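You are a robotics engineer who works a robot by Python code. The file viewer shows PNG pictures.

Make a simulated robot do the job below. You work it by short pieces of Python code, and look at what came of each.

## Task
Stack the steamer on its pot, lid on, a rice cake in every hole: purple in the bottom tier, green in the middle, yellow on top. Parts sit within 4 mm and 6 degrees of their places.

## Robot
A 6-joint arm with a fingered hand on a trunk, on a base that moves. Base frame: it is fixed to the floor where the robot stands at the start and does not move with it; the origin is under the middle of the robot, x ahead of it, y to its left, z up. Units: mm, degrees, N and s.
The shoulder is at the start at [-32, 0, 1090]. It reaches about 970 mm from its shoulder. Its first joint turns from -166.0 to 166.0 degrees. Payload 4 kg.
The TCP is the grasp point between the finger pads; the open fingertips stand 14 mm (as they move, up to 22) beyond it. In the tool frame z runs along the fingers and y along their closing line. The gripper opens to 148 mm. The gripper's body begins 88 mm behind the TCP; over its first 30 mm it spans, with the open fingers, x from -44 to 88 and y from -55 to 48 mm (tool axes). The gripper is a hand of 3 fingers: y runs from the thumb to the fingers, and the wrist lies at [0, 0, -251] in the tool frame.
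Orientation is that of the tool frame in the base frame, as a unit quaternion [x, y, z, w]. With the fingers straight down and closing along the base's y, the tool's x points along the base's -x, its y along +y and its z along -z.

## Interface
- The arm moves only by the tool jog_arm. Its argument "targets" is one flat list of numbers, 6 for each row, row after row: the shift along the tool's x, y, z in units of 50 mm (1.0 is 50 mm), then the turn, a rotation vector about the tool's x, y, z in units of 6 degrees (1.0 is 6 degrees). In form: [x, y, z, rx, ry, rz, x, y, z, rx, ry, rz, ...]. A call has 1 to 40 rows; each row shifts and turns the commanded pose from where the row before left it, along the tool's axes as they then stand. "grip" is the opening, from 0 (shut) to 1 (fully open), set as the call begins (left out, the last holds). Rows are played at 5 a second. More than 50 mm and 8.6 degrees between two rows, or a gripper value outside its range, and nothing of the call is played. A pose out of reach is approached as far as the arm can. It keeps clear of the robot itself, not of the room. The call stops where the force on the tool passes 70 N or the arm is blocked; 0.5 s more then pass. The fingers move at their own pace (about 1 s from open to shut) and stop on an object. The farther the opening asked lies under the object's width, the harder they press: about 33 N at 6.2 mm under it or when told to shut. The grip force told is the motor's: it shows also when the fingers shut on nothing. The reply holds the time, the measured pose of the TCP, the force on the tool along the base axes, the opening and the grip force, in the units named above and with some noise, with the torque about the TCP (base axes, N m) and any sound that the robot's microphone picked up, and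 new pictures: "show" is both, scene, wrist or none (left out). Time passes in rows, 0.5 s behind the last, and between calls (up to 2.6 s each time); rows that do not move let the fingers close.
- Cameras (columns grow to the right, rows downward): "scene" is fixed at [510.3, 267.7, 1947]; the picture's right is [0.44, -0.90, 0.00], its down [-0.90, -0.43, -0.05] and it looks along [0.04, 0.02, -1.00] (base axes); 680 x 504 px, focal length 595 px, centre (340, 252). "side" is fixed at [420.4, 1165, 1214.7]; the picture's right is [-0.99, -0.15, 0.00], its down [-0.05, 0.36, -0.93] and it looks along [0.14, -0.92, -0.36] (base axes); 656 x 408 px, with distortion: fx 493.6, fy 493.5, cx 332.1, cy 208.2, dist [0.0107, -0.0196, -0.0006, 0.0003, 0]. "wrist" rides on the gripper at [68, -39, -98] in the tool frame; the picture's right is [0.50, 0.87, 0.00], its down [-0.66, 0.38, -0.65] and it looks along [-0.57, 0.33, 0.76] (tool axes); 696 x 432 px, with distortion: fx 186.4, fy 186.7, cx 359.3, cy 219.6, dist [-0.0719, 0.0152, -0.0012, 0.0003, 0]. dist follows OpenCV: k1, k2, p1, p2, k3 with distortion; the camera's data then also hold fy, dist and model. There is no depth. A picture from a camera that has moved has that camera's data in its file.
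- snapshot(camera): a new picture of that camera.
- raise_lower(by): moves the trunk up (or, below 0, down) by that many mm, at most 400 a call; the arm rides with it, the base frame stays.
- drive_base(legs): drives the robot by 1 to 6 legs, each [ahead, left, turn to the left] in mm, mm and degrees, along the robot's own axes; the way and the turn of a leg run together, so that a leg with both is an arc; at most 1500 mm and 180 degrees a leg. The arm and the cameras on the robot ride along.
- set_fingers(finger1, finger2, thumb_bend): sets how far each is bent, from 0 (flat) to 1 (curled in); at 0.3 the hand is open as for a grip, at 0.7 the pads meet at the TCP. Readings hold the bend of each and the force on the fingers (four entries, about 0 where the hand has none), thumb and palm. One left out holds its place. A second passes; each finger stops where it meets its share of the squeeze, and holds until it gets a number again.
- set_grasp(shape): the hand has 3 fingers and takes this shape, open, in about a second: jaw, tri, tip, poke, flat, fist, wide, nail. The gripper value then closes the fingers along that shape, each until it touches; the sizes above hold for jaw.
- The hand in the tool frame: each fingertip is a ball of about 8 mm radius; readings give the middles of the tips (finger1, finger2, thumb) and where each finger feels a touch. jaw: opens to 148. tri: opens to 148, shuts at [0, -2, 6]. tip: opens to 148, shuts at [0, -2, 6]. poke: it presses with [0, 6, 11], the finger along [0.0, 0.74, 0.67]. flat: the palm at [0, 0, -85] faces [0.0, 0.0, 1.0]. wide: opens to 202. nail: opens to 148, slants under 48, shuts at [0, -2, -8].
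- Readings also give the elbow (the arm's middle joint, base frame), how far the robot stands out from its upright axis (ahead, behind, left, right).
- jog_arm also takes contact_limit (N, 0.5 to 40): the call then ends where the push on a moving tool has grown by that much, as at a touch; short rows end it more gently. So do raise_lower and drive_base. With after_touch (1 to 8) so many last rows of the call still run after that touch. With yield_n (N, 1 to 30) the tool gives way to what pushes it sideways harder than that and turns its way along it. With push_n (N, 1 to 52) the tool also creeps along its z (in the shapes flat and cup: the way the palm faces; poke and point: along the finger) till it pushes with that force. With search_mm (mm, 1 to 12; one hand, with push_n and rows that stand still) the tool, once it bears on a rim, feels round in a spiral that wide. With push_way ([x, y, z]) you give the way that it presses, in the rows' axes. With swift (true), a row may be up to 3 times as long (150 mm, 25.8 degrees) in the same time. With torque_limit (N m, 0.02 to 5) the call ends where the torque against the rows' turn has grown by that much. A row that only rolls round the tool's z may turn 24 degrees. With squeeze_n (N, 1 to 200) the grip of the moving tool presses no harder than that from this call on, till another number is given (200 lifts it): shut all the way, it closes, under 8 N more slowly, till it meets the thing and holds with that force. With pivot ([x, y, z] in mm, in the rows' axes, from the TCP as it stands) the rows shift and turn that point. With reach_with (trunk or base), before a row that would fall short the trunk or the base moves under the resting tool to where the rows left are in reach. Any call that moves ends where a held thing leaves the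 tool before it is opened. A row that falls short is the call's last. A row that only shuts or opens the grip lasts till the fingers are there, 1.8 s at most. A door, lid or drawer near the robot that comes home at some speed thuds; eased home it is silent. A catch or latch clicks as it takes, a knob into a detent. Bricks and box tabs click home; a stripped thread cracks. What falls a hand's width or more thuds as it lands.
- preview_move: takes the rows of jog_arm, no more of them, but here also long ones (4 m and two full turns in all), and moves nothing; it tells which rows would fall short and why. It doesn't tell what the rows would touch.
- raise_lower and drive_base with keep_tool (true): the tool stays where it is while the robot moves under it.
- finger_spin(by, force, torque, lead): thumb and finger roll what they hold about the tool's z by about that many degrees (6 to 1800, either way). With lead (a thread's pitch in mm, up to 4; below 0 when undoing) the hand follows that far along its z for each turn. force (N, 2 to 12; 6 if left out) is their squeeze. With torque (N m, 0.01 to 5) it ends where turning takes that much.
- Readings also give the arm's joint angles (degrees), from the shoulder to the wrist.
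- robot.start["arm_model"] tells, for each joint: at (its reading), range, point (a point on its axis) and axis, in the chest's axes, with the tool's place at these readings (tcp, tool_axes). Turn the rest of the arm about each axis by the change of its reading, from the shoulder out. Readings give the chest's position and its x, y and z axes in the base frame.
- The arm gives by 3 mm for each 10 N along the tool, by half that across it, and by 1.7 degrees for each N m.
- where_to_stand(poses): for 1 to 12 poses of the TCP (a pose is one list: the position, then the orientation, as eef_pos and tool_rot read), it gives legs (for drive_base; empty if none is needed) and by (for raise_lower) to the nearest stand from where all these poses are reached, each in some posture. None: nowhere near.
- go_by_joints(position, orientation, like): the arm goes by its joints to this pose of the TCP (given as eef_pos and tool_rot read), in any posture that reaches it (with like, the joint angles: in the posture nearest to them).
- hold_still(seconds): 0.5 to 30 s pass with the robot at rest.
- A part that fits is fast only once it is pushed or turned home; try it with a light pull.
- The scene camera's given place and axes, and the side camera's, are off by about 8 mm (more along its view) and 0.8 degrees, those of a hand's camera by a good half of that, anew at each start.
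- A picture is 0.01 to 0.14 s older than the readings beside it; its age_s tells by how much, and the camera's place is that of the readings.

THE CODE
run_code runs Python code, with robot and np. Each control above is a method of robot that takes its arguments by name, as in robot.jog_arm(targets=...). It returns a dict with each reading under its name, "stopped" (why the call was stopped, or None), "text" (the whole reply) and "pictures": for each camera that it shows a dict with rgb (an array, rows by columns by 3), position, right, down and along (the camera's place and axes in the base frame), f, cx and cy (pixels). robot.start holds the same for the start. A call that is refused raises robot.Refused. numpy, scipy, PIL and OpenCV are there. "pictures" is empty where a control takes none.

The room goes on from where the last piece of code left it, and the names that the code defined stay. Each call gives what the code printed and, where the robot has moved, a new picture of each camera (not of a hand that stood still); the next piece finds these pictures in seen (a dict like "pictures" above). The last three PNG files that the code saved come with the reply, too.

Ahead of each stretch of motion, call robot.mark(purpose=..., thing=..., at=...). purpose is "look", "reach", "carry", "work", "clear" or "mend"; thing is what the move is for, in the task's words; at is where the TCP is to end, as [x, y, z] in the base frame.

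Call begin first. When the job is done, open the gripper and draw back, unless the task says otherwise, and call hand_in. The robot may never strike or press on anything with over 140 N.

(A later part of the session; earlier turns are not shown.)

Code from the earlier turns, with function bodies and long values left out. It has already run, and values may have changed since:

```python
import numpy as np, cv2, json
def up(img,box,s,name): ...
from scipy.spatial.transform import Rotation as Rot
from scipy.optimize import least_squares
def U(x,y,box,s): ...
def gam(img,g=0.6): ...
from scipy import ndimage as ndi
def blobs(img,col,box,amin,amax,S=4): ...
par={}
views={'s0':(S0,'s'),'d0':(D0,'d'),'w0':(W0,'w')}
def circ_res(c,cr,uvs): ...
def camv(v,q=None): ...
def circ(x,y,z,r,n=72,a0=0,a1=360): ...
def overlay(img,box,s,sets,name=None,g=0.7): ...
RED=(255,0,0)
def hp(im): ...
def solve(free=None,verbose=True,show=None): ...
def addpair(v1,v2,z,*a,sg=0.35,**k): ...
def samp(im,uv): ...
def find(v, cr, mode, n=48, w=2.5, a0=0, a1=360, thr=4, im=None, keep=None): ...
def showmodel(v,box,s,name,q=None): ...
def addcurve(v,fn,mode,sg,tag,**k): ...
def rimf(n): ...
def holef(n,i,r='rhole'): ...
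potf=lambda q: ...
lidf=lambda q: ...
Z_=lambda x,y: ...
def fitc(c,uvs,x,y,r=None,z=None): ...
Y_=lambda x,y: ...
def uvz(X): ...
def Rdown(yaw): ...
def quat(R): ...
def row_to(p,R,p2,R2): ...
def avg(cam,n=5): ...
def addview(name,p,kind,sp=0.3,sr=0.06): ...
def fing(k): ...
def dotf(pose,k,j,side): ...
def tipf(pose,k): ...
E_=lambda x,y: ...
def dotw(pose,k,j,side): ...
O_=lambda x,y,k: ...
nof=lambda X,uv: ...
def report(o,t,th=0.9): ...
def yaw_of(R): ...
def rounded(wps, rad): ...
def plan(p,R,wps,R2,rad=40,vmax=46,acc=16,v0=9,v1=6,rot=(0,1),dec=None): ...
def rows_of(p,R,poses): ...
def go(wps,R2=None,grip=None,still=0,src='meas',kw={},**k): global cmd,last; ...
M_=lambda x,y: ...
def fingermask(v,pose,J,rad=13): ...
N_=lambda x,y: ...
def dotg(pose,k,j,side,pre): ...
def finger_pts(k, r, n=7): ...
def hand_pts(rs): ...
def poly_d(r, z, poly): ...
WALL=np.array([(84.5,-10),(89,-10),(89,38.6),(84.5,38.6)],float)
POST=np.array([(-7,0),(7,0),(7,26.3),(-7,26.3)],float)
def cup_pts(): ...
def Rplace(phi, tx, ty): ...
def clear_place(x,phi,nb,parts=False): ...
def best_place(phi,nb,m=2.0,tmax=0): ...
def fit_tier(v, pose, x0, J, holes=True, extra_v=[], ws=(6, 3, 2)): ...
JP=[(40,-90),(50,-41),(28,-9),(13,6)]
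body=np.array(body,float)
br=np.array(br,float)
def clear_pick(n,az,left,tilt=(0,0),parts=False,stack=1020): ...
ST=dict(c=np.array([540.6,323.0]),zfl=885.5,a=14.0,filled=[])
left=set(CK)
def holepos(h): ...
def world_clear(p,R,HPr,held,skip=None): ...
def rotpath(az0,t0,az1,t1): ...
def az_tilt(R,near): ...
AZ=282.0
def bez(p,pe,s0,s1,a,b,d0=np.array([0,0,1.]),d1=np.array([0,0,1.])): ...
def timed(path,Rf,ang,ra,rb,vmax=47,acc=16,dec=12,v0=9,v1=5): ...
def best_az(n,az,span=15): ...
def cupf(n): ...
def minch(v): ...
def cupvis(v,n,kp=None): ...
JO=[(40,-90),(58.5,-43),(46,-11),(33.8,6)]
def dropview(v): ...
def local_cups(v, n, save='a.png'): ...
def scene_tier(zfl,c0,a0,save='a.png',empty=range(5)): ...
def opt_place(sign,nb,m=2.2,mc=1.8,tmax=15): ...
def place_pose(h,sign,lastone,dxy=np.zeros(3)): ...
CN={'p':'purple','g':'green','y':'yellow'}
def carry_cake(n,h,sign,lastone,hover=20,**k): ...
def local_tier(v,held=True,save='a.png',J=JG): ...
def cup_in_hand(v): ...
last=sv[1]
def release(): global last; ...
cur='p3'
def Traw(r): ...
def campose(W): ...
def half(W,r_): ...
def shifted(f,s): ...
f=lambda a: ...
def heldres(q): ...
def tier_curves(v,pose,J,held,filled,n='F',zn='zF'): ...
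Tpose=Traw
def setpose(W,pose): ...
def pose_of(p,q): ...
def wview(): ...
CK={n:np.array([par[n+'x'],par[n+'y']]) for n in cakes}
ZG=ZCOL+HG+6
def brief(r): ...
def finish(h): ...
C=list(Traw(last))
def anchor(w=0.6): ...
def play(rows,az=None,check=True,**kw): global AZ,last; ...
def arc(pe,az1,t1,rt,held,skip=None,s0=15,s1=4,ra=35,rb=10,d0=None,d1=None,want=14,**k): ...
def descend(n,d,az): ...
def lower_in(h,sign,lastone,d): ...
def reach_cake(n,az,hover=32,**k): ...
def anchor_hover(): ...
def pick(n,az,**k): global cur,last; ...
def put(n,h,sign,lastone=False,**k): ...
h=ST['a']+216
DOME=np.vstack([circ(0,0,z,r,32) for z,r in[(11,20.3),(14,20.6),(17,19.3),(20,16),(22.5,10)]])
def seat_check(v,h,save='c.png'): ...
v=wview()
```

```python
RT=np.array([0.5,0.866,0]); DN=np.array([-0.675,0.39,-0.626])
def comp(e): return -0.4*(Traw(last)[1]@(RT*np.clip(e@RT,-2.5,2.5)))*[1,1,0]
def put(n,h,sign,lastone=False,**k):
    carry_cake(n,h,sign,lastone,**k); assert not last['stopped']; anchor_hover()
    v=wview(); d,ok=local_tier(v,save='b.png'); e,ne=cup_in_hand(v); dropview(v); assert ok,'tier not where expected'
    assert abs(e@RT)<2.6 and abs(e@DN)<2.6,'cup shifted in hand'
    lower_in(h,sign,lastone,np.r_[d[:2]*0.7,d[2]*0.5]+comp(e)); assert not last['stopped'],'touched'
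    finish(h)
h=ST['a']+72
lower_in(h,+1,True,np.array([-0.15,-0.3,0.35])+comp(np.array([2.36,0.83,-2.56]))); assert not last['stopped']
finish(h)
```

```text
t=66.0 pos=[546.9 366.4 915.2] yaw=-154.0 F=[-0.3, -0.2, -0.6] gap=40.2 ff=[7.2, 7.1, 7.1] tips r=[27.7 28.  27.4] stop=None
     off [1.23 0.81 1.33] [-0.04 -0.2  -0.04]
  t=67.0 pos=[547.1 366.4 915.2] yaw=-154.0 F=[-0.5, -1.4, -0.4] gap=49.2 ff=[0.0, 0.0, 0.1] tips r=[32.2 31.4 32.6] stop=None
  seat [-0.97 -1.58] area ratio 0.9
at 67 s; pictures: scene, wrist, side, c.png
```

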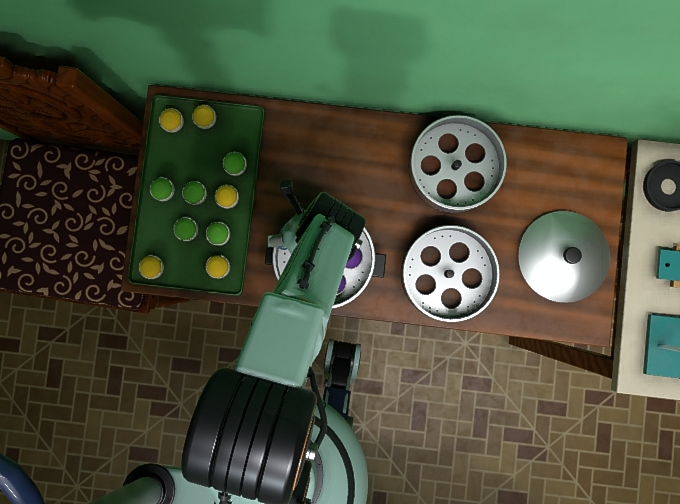

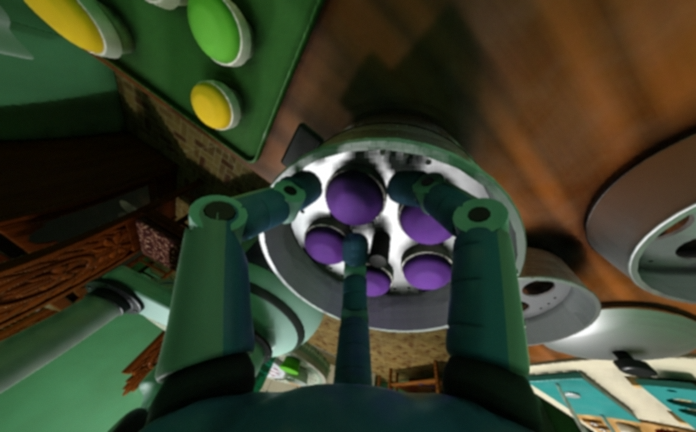

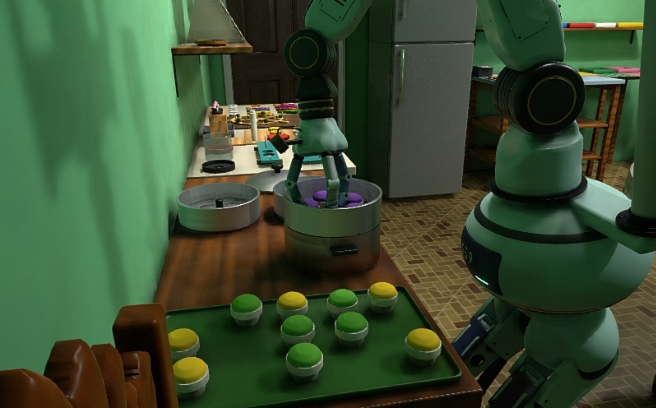

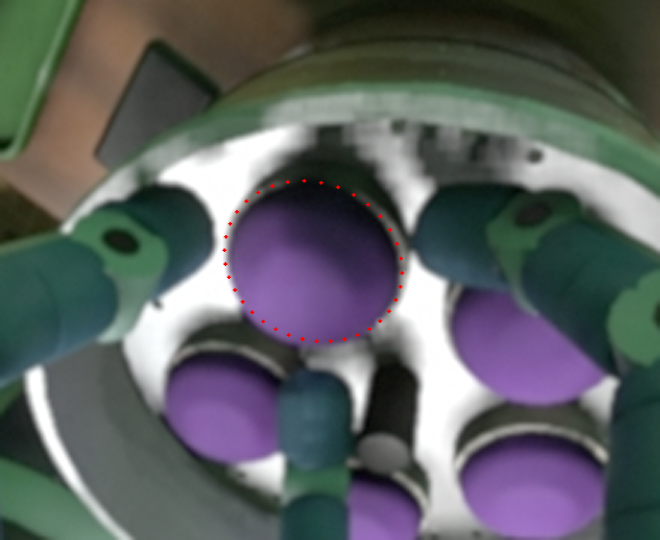

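```python
OTH={'B':np.array([par['Bx'],par['By']]),'C':np.array([par['Cx'],par['Cy']])}; LID=np.array([par['Lx'],par['Ly']])
_wc=world_clear
def world_clear(p,R,HPr,held,skip=None):
    cl=[_wc(p,R,HPr,held,skip)]; W=p+np.vstack([HPr[0],body])@R.T; rad=np.r_[HPr[1],br]
    for c in OTH.values():
        if np.linalg.norm(p[:2]-c)<220:
            rr=np.linalg.norm(W[:,:2]-c,axis=1); z=W[:,2]-820.4; cl+=[(poly_d(rr,z,WALL)-rad).min(),(poly_d(rr,z,POST)-rad).min()]
    return min(cl)
def reach_tier(n,az,name):
    rows=arc(np.r_[OTH[n],880],az,(0,0),32.5,False,want=18,s1=10)
    robot.mark(purpose='reach',thing=name+' tier of the steamer',at=[*map(float,OTH[n]),840.0])
    play(rows,az); assert not last['stopped']; anchor_hover()
    sv=dict(ST); ST.update(c=OTH[n],zfl=820.4,a=par[n+'a'],filled=[])
    v=wview(); d,ok=local_tier(v,False,'b.png',JO); dropview(v); ST.update(sv); return d,ok
def scene_cakes(col,save='a.png'):
    v='stmp'; views[v]=(avg('scene',4),'s'); c=camv(v); z=ST['zfl']; out=[]
    B=blobs(views[v][0]['rgbf'],col,(270,200,380,315),200,700)
    u=find(v,(*ST['c'],z+38.6,87),'ridge',n=60,w=2,thr=1.5); s=least_squares(lambda y:circ_res(c,(y[0],y[1],z+38.6,y[2]),u),[*ST['c'],87],loss='soft_l1',f_scale=0.3); print('rim',s.x,len(u))
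    for uv,a in B:
        X=c.atz(uv,z+13)[:2]; h=min([ST['a']+72*i for i in range(5)],key=lambda h:np.linalg.norm(holepos(h)-X)); print(' hole',round(h),'offset',X-holepos(h),'area',a)
    overlay(views[v][0]['rgbf'],(260,195,390,320),6,[(c.proj(circ(*holepos(ST['a']+72*i),z+11,22.5,24)),RED) for i in range(5)],save,1.0); dropview(v)
dC,ok=reach_tier('C',120,'middle'); print(ok)
scene_cakes('p')
up(gam(avg('side',3)['rgbf']),(270,160,400,280),8,'c.png')
```

```text
arc a=70 b=70 L=342 rows=11 slack=1.0 c0=1.7 c1=29.4 turn=4 top=966
  t=69.5 pos=[620.  103.5 879.7] yaw=-149.9 F=[-0.7, 0.8, -0.8] gap=49.6 ff=[0.0, 0.0, 0.0] tips r=[32.2 32.8 32.6] stop=None
     off [ 0.59  0.97 -0.3 ] [0.24 0.42 0.13]
tier shift [ 0.12  0.56 -0.23  0.12] rms 0.36 [20, 19, 18, 14, 9, 60, 11]
True
rim [540.28 324.19  86.81] 60
 hole 13 offset [-2.16 -1.7 ] area 359.1875
 hole 85 offset [-0.07 -0.63] area 376.25
 hole 301 offset [-1.03 -0.71] area 380.6875
 hole 157 offset [0.41 0.31] area 380.8125
 hole 229 offset [-0.17  0.4 ] area 386.4375
at 70 s; pictures: scene, wrist, side, b.png, a.png, c.png
```

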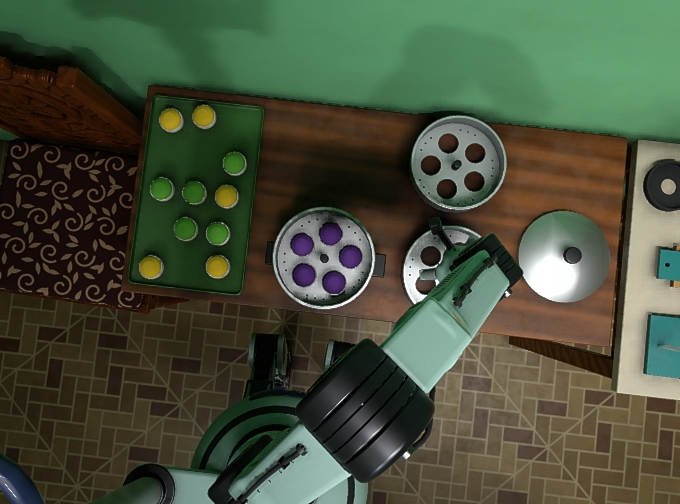

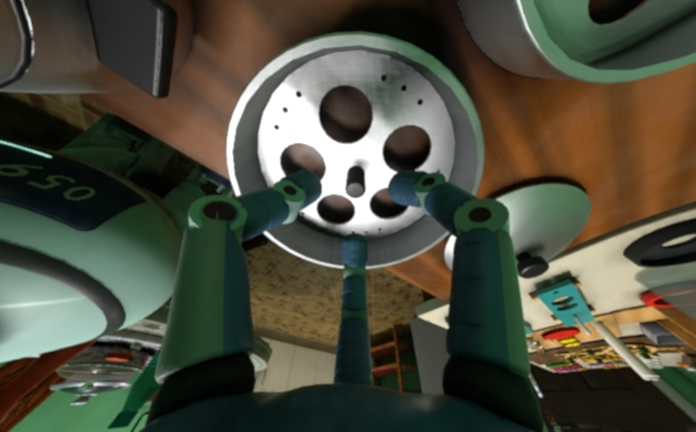

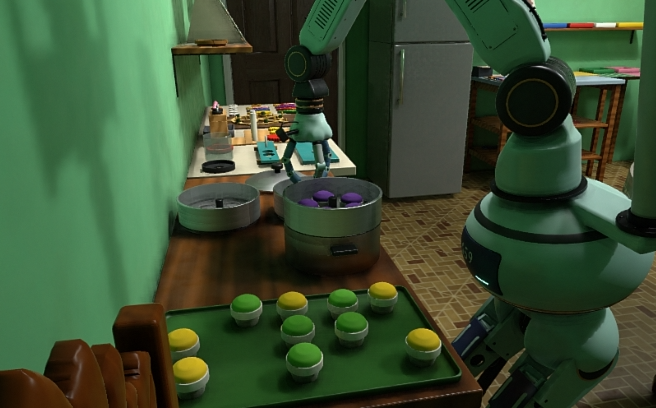

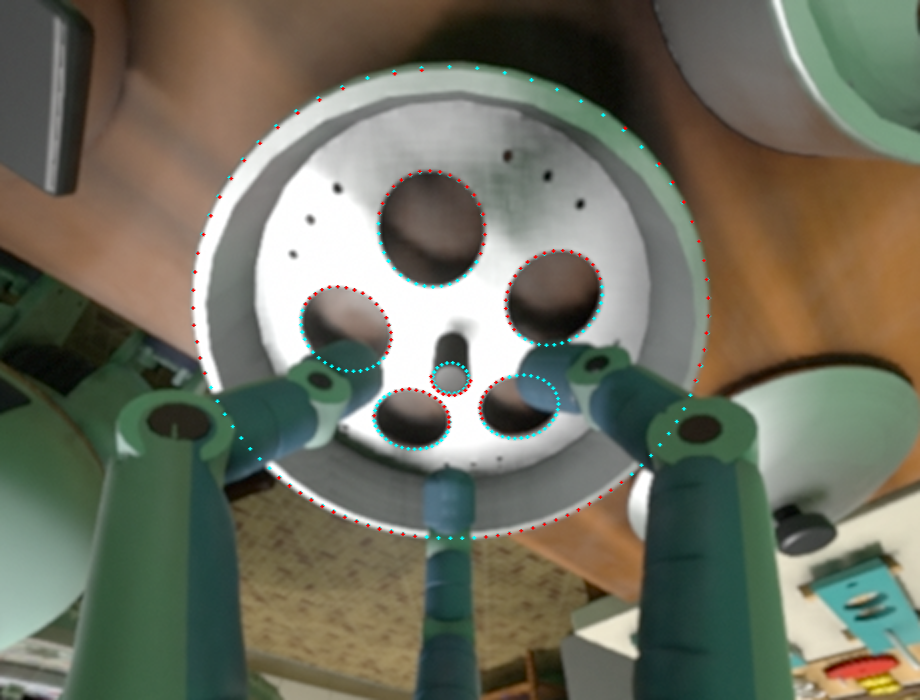

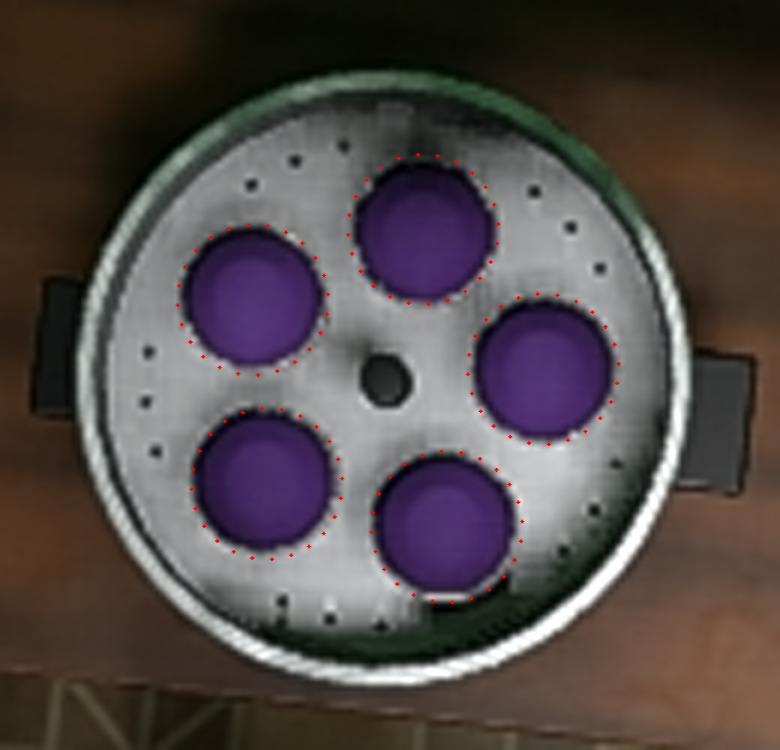

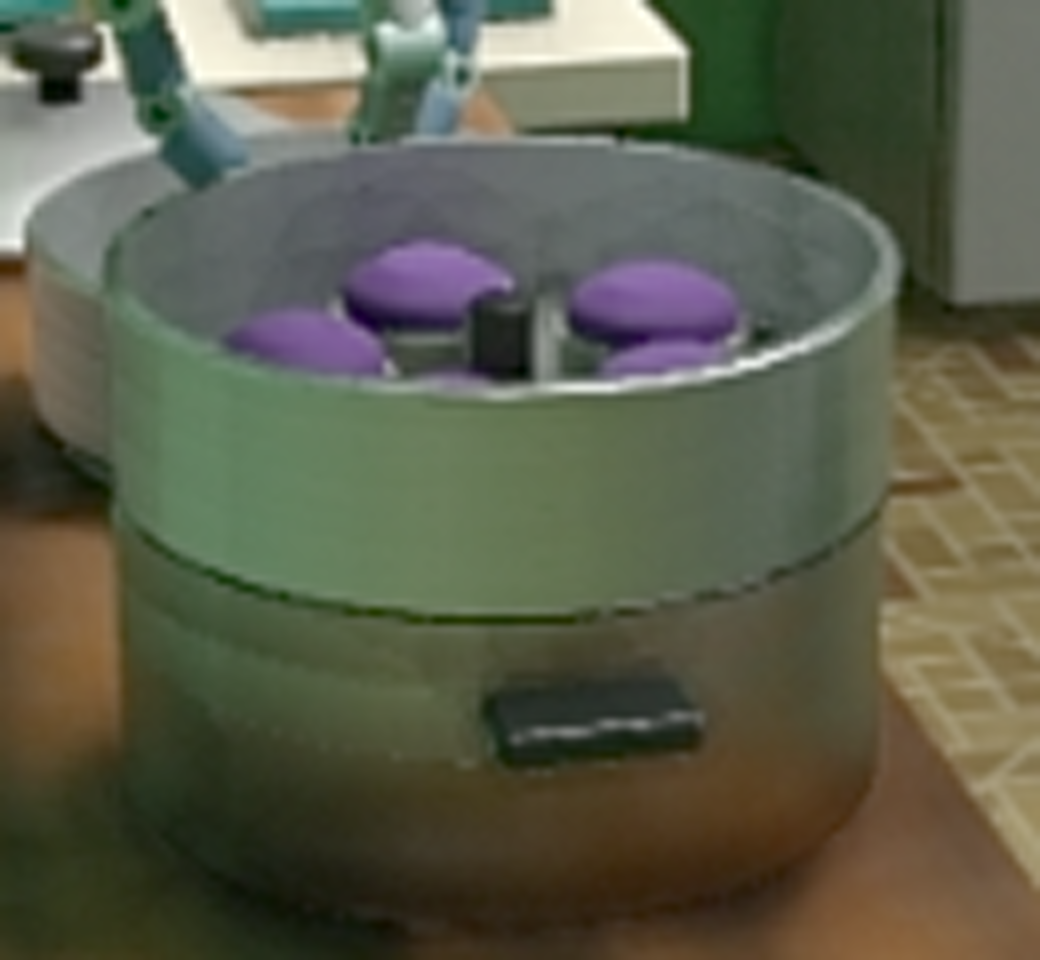

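```python
def grip_tier(n,d):
    global last
    p,R=C; t=np.r_[OTH[n]+d[:2]*0.7,840.4]
    poses=plan(p,R,[np.r_[t[:2],p[2]-15],t],R,rad=6,vmax=16,acc=10,dec=5,v0=8,v1=4)
    play(rows_of(p,R,poses),check=False,grip=34/148); anchor(); assert not last['stopped'] and max(last['finger forces'])<0.8
    last=robot.jog_arm(targets=[0.0]*6,grip=0.0,squeeze_n=25); brief(last); assert 8<last['finger_gap']<15
def carry_tier(n,name,turn):
    p,R=C; zg=Traw(last)[0][2]; zrim=ST['zfl']+38.7; seat=zg+(zrim+12.3-820.4); OTH.pop(n)
    R2=Rot.from_euler('z',turn,degrees=True).as_matrix()@R; top=seat+8+28
    poses=plan(p,R,[np.r_[p[:2],top],np.r_[ST['c'],top],np.r_[ST['c'],seat+16]],R2,rad=[62,16],acc=10,dec=7,v0=7,v1=4,vmax=38,rot=(70,-18))
    P=np.array([p]+[q[0] for q in poses]); P=np.vstack([np.linspace(a,b,6) for a,b in zip(P[:-1],P[1:])])
    gap=np.linalg.norm(P[:,:2]-ST['c'],axis=1)-178; dz=P[:,2]-(zg-800)-zrim; print('least clearance on the way',np.hypot(np.maximum(gap,0),np.maximum(dz,0))[gap>-150].min())
    robot.mark(purpose='carry',thing=name+' tier of the steamer',at=[*map(float,ST['c']),float(seat)])
    play(rows_of(p,R,poses)+[0.0]*6); assert not last['stopped']; anchor_hover(); return seat,zg
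def held_tier(zg,a):
    p,R=Traw(last); sv=dict(ST); ST.update(c=p[:2],zfl=p[2]-(zg-820.4),a=a,filled=[])
    v=wview(); d,ok=local_tier(v,False,'b.png',JP); dropview(v); ST.update(sv); return d
def side_rims(zs,cs,save='c.png',box=(265,120,405,280)):
    views['dt']=(avg('side',3),'d'); c=camv('dt')
    overlay(views['dt'][0]['rgbf'],box,7,[(c.proj(circ(*c_,z,r_,40,15,195)),RED) for (z,r_),c_ in zip(zs,cs)],save,0.55); dropview('dt')
grip_tier('C',dC)
seat,zg=carry_tier('C','middle',15.0)
dh=held_tier(zg,12.5); p=Traw(last)[0]
side_rims([(ST['zfl']+38.7,87),(p[2]-(zg-820.4)+38.7,87)],[ST['c'],p[:2]+dh[:2]]); print(seat)
```

```text
t=70.8 pos=[619.2 102.5 840.9] yaw=-149.9 F=[-0.5, 0.4, -0.8] gap=34.5 ff=[0.1, 0.0, 0.1] tips r=[24.4 24.1 23.7] stop=None
     off [-0.29 -0.42  0.5 ] [0.16 0.28 0.13]
  t=72.6 pos=[619.  103.1 839.7] yaw=-149.9 F=[0.0, 0.1, 0.1] gap=12.2 ff=[20.9, 22.2, 22.5] tips r=[13.2 13.7 10.9] stop=None
least clearance on the way 26.481162020154475
  t=75.7 pos=[541.4 324.7 970.7] yaw=-135.1 F=[-0.8, 0.6, -2.9] gap=12.2 ff=[20.8, 22.4, 22.6] tips r=[13.2 13.7 10.9] stop=None
     off [ 1.22  0.78 -2.09] [-0.48  0.25 -0.15]
tier shift [ 1.43 -1.44  0.58 -0.55] rms 0.36 [15, 17, 13, 4, 51]
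956.7940425171126
at 76 s; pictures: scene, wrist, side, b.png, c.png
```

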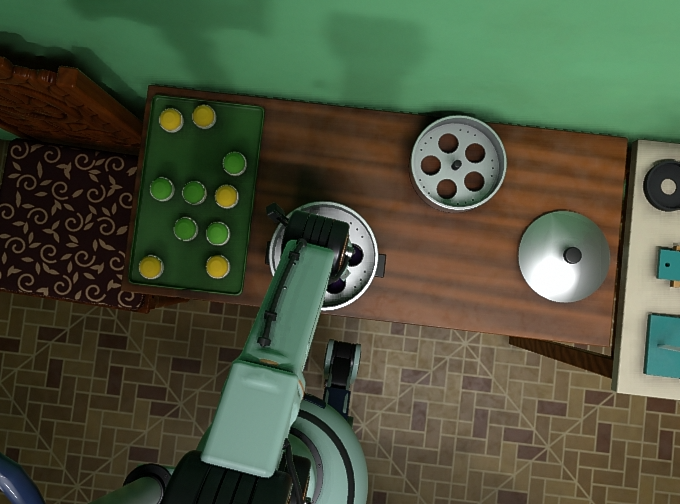

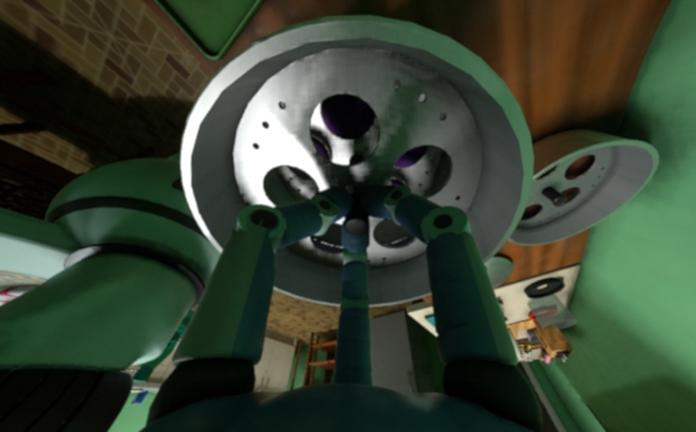

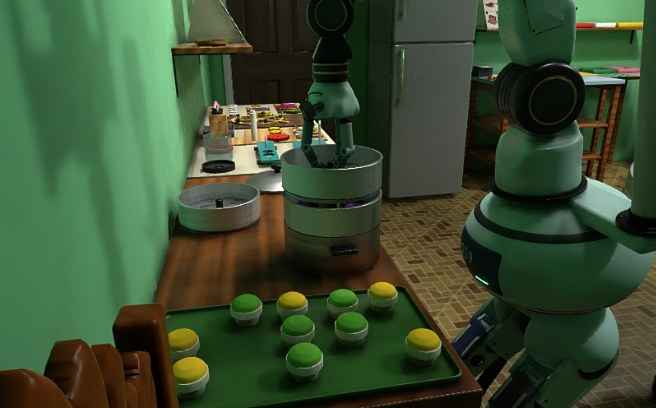

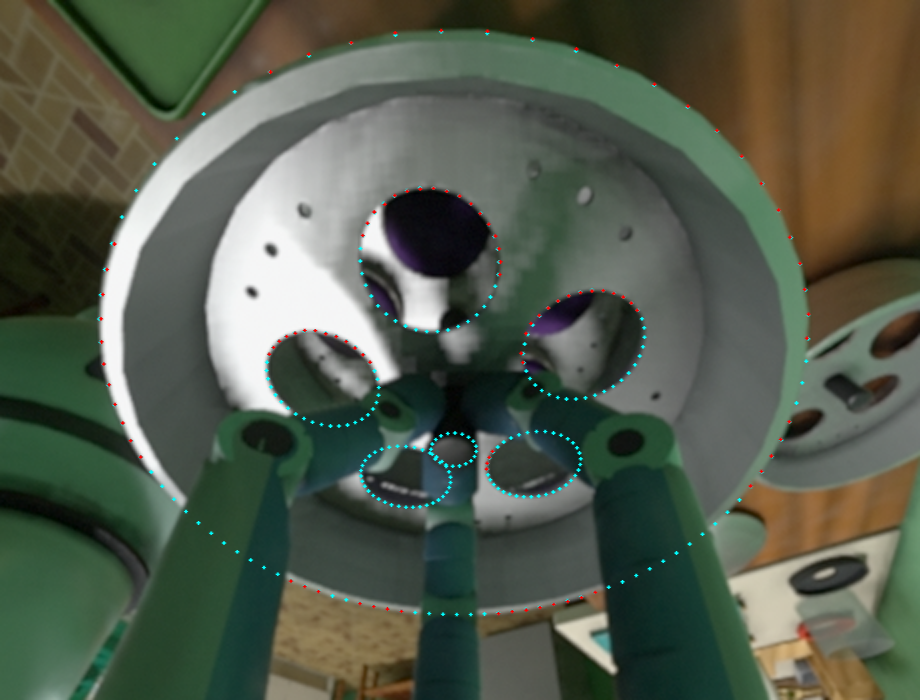

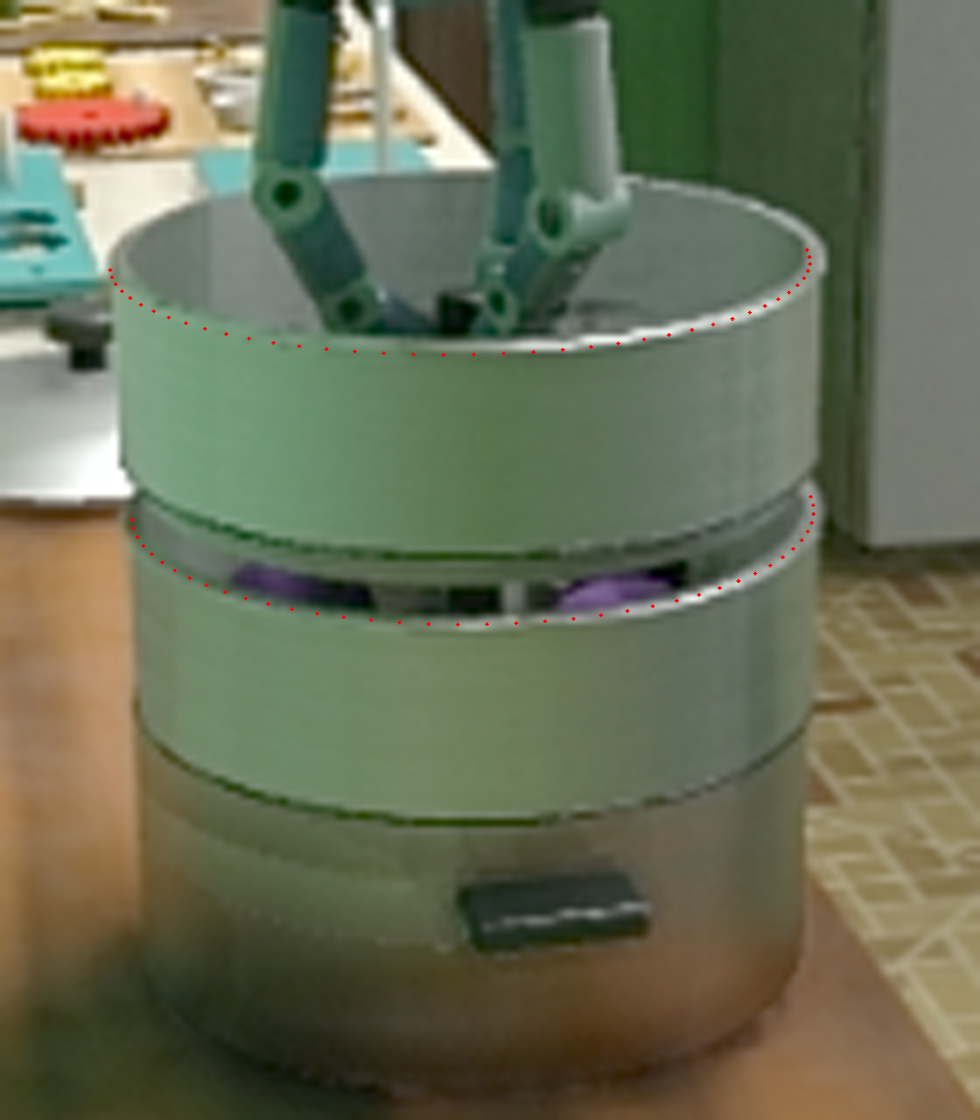

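```python
def seat_tier(seat,dh):
    p,R=C; xy=ST['c']-dh[:2]*0.85; R2=Rplace(az_tilt(R,AZ)[0],0,0)
    poses=plan(p,R,[np.r_[xy,p[2]-3],np.r_[xy,seat-5]],R2,rad=1.5,vmax=4.5,acc=6,dec=4,v0=6,v1=3,rot=(0,0.3))
    play(rows_of(p,R,poses),check=False,contact_limit=4.0); print('seat expected',seat,'reached',Traw(last)[0][2])
anchor(0.6)
seat_tier(seat,dh)
dh2=held_tier(zg,12.5); p=Traw(last)[0]; print(p[:2]+dh2[:2]-ST['c'])
side_rims([(ST['zfl']+38.7,89),(ST['zfl']+38.7+51,87)],[ST['c'],ST['c']])
```

```text
t=77.3 pos=[539.2 324.9 957.5] yaw=-135.1 F=[0.1, -0.4, -3.0] gap=12.4 ff=[22.2, 24.3, 23.7] tips r=[13.2 13.7 10.9] stop=stopped in row 5: the force on the tool changed by as much as was asked; the commanded pose now lies on the row's line, as far along as the tool got
seat expected 956.7940425171126 reached 957.5
tier shift [ 1.5  -1.34  0.72 -0.15] rms 0.35 [15, 17, 13, 5, 45]
[ 0.52 -0.36]
at 77 s; pictures: scene, wrist, side, b.png, c.png
```

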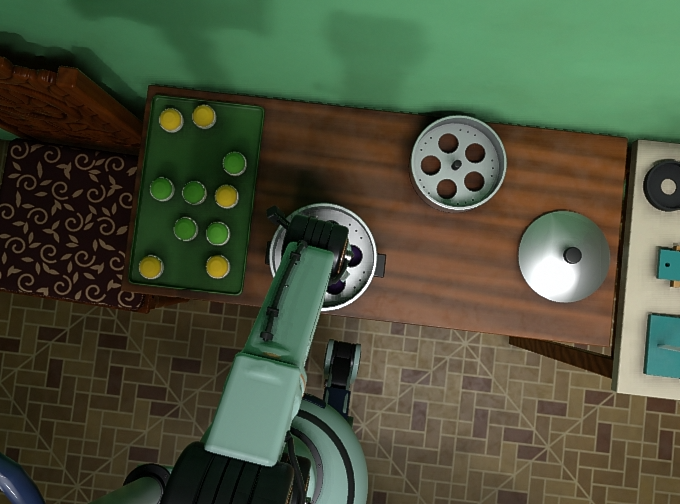

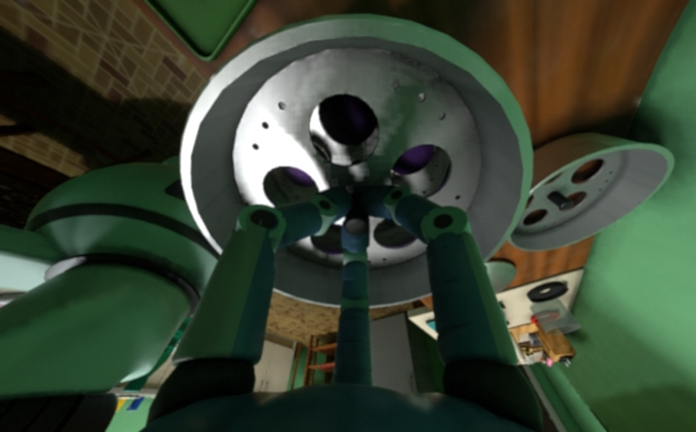

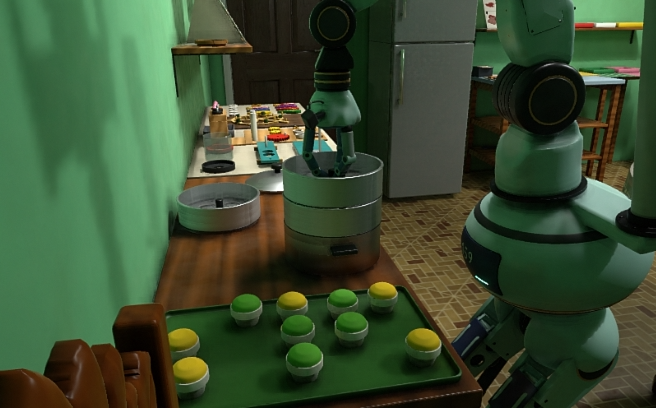

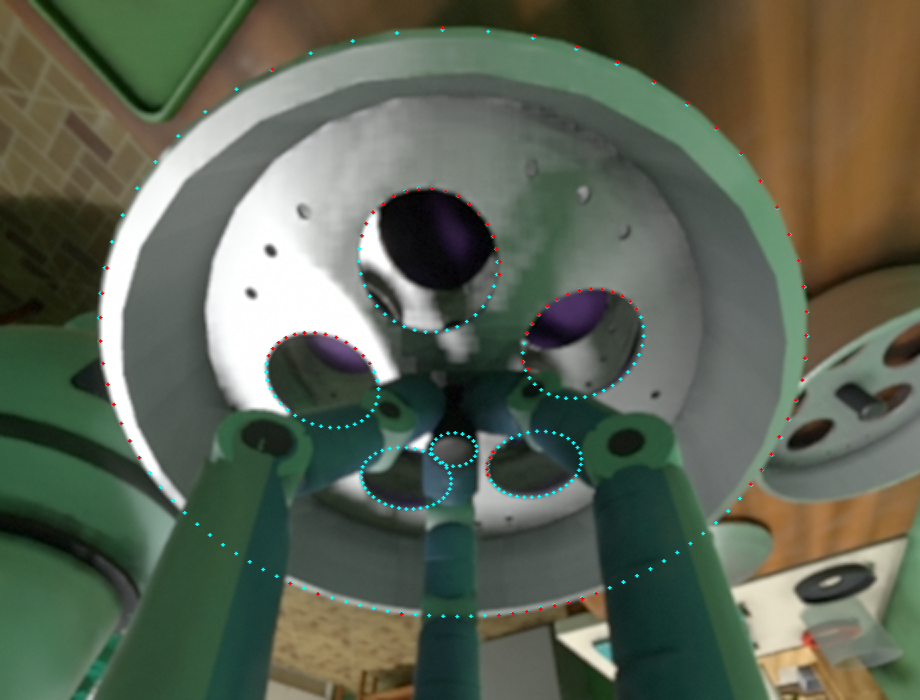

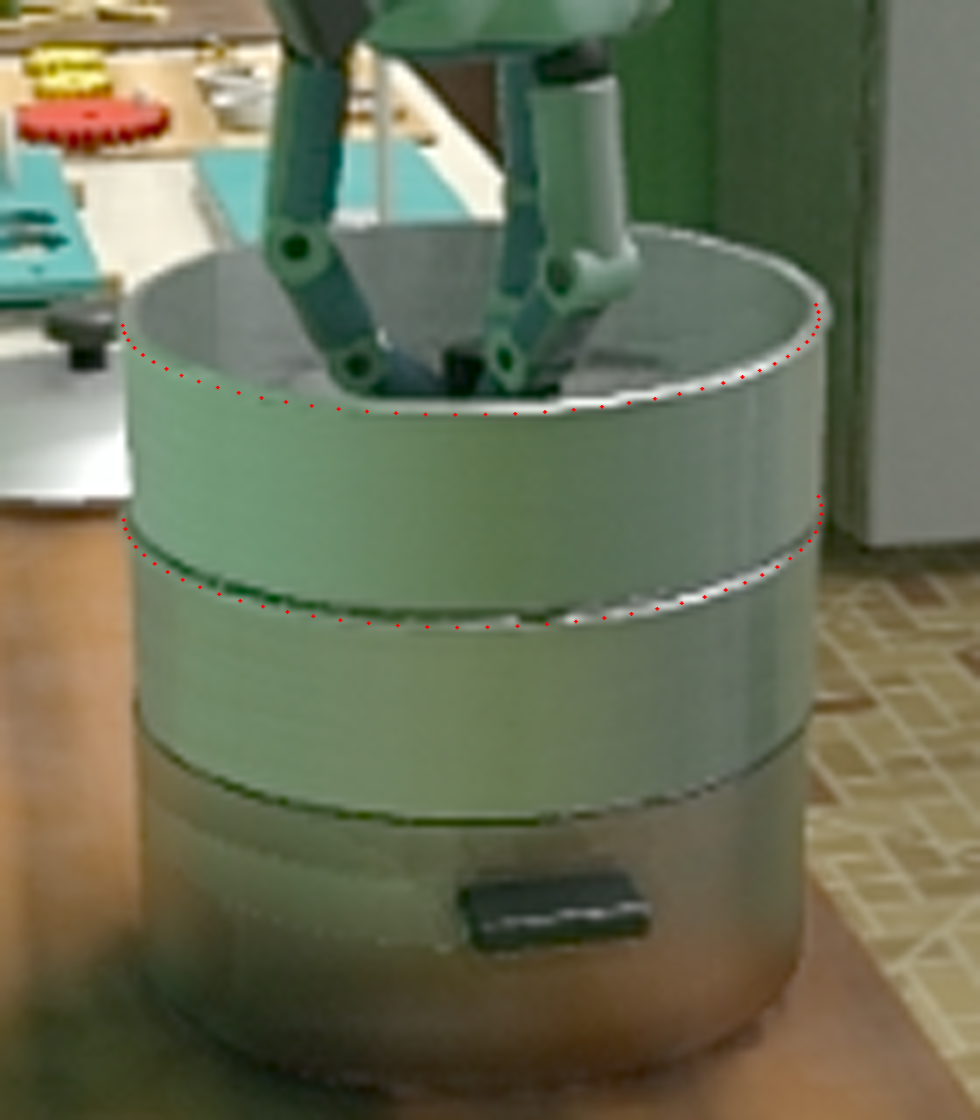

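```python
def let_go_tier(name):
    global last
    robot.mark(purpose='clear',thing=name+' tier of the steamer',at=[float(x) for x in Traw(last)[0]])
    last=robot.jog_arm(targets=[0.0]*6,grip=49.5/148); brief(last); C[:]=list(Traw(last))
    TIERS.append(dict(ST)); ST.update(zfl=ST['zfl']+51,filled=[])
    v=wview(); d,ok=local_tier(v,False,'b.png',JO); dropview(v); assert ok and abs(d[2])<2
    ST.update(c=ST['c']+d[:2],a=ST['a']+d[3],zfl=ST['zfl']+d[2]*0.5)
TIERS=[]
let_go_tier('middle')
def best_az(n,az,span=30):
    a=np.arange(az-span,az+span+1,2.); c=[clear_pick(n,x,left) for x in a]; c=np.minimum(c,11)-0.03*np.abs(a-az); return float(a[np.argmax(c)])
pick('g0',126)
x=scene_tier(ST['zfl'],ST['c'],ST['a'],'b.png'); print(ST)
side_rims([(ST['zfl']-12.3,89),(ST['zfl']+38.7,87)],[ST['c'],ST['c']])
```

```text
t=78.5 pos=[539.1 324.9 957.5] yaw=-135.1 F=[-0.3, 0.0, 0.3] gap=50.7 ff=[0.0, 0.0, 0.1] tips r=[32.7 32.  33.1] stop=None
tier shift [ 0.49 -0.43  1.44 -0.22] rms 0.38 [13, 16, 6, 10, 18, 39, 5]
g0 az 126.0 clear [ 21.55  62.33 147.69  76.54]
 arc a=100 b=135 L=376 rows=11 slack=2.4 c0=16.4 c1=17.7 turn=-9 top=1019
  t=81.1 pos=[630.6 564.5 868.2] yaw=-144.0 F=[0.4, -0.3, 0.6] gap=50.7 ff=[0.1, 0.0, 0.0] tips r=[32.9 32.5 33.1] stop=None
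     off [-0.68  0.46  1.56] [ 0.07 -0.22  0.  ]
common [ 0.08 -0.53 -1.93] rms 0.76 3 own [ 0.68 -0.2 ] n 16 rms 0.44
  t=82.2 pos=[631.3 563.6 834.4] yaw=-144.0 F=[0.0, 0.3, -1.0] gap=54.7 ff=[0.0, 0.1, 0.0] tips r=[35.1 35.2 34.4] stop=None
     off [-0.25 -0.18  0.16] [ 0.07 -0.22  0.  ]
  t=83.6 pos=[631.2 563.6 834.7] yaw=-144.0 F=[0.0, 0.4, 0.3] gap=40.0 ff=[6.3, 6.5, 6.6] tips r=[29.  28.1 26.7] stop=None
scene tier [539.54 323.15  12.06] rms 0.21 rim alone [539.84 323.65 972.34]
{'c': array([540.68, 323.49]), 'zfl': np.float64(938.2119461445626), 'a': np.float64(12.315035953820503), 'filled': []}
at 84 s; pictures: scene, wrist, side, a.png, b.png, c.png
```

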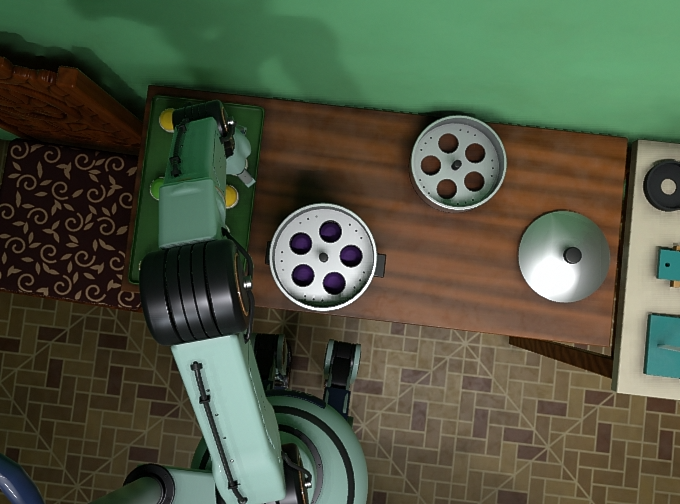

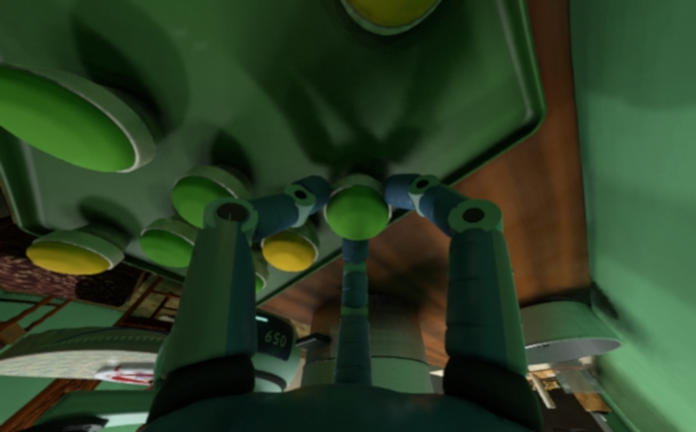

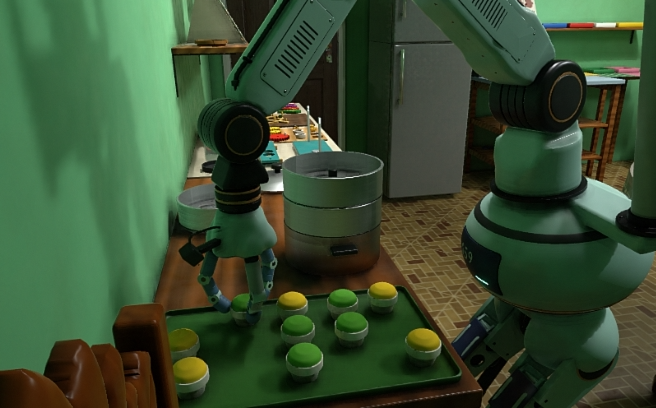

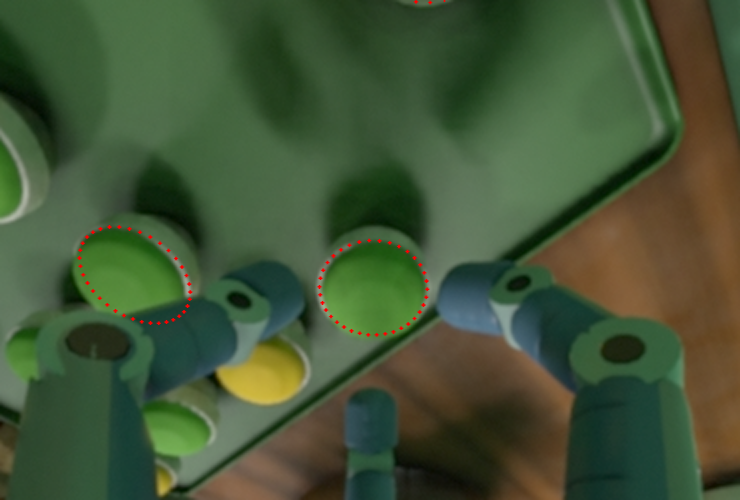

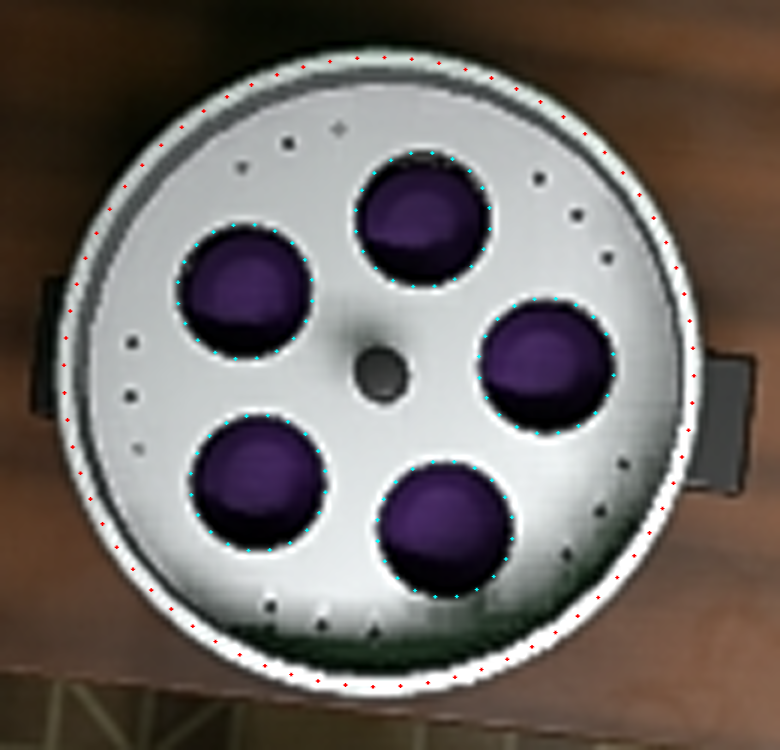

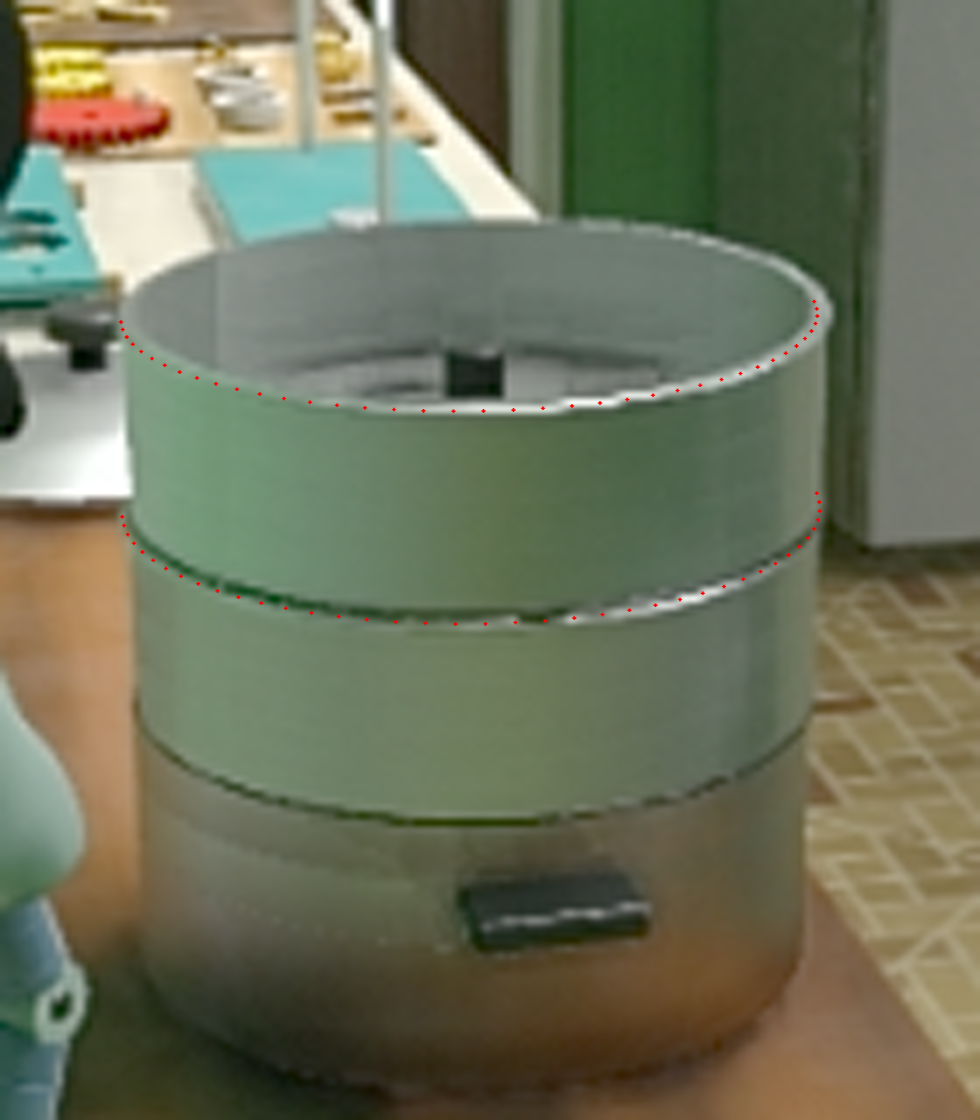

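```python
ST.update(c=np.array([540.15,323.3]),a=12.2)
put('g0',ST['a']+72,+1)
pick('g4',170)
put('g4',ST['a']+144,+1)
```

```text
arc a=70 b=135 L=358 rows=11 slack=1.7 c0=20.7 c1=7.2 turn=-8 top=1030
  t=86.2 pos=[543.2 364.8 980. ] yaw=-152.2 F=[0.0, -0.5, -0.6] gap=40.1 ff=[6.5, 6.4, 6.2] tips r=[29.  28.1 26.7] stop=None
     off [-1.16  0.48 -1.19] [-0.17  0.08  0.38]
[11.2, 0.7, 0.0, 127.6, 22.5, 44.8, 54.1]
tier shift [-0.99 -0.17  0.64 -0.27] rms 0.32 [12, 5, 18, 21, 9]
cup in hand [ 2.19  1.65 -2.67] n 16 rms 0.75
  t=87.4 pos=[543.  364.  962.1] yaw=-152.2 F=[-0.1, -0.1, -0.3] gap=40.2 ff=[6.8, 6.5, 6.1] tips r=[29.  28.1 25.5] stop=None
     off [ 0.18 -0.7   0.59] [-0.25 -0.06  0.36]
  t=88.4 pos=[543.  363.9 962.4] yaw=-152.2 F=[0.4, 0.1, 0.0] gap=48.4 ff=[0.0, 0.1, 0.0] tips r=[32.4 31.3 32.7] stop=None
  seat [ 0.8  -1.89] area ratio 0.95
g4 az 168.0 clear [ 11.14 220.9  161.34  33.02]
 arc a=25 b=220 L=307 rows=10 slack=0.4 c0=1.7 c1=17.7 turn=50 top=1014
  t=90.8 pos=[495.2 532.4 868.1] yaw=-102.2 F=[0.3, 0.2, -0.4] gap=49.0 ff=[0.0, 0.0, 0.0] tips r=[32.4 32.3 33.2] stop=None
     off [-0.79  0.54  1.46] [ 0.18  0.14 -0.18]
common [-0.5   0.85  0.59] rms 0.7 6 own [-0.41  0.8 ] n 16 rms 0.68
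  t=91.9 pos=[496.6 534.1 835.8] yaw=-102.3 F=[0.3, -0.9, -0.7] gap=53.8 ff=[0.0, 0.0, 0.0] tips r=[34.8 35.1 34.5] stop=None
     off [0.93 1.66 0.92] [ 0.25  0.06 -0.34]
  t=93.2 pos=[496.4 533.9 835.7] yaw=-102.3 F=[-0.2, -0.1, 0.0] gap=40.5 ff=[5.4, 5.3, 5.4] tips r=[27.2 28.3 26.9] stop=None
 arc a=175 b=100 L=359 rows=11 slack=1.7 c0=14.8 c1=7.2 turn=22 top=1035
  t=95.9 pos=[502.  338.5 979.3] yaw=-80.4 F=[-0.1, -0.3, 0.1] gap=40.0 ff=[6.8, 6.6, 6.6] tips r=[26.3 28.3 26.9] stop=None
     off [-0.44 -1.48 -1.89] [-0.18 -0.12  0.2 ]
[7.5, 2.4, 0.0, 125.3, 7.6, 56.4, -2.8]
tier shift [-0.62  0.09  1.09 -0.12] rms 0.31 [19, 13, 3, 5, 47, 10]
cup in hand [ 0.62  0.05 -2.47] n 16 rms 0.37
  t=97.0 pos=[503.  340.9 963. ] yaw=-80.6 F=[0.6, 0.3, 0.0] gap=40.0 ff=[6.9, 6.5, 6.8] tips r=[26.3 28.3 26.9] stop=None
     off [1.1  0.95 1.27] [ 0.27  0.09 -0.02]
  t=98.0 pos=[502.9 340.7 963.1] yaw=-80.6 F=[-0.2, 0.2, -0.4] gap=48.5 ff=[0.0, 0.1, 0.0] tips r=[32.5 32.4 31.5] stop=None
  seat [0.84 0.52] area ratio 0.99
at 98 s; pictures: scene, wrist, side, a.png, b.png, c.png
```

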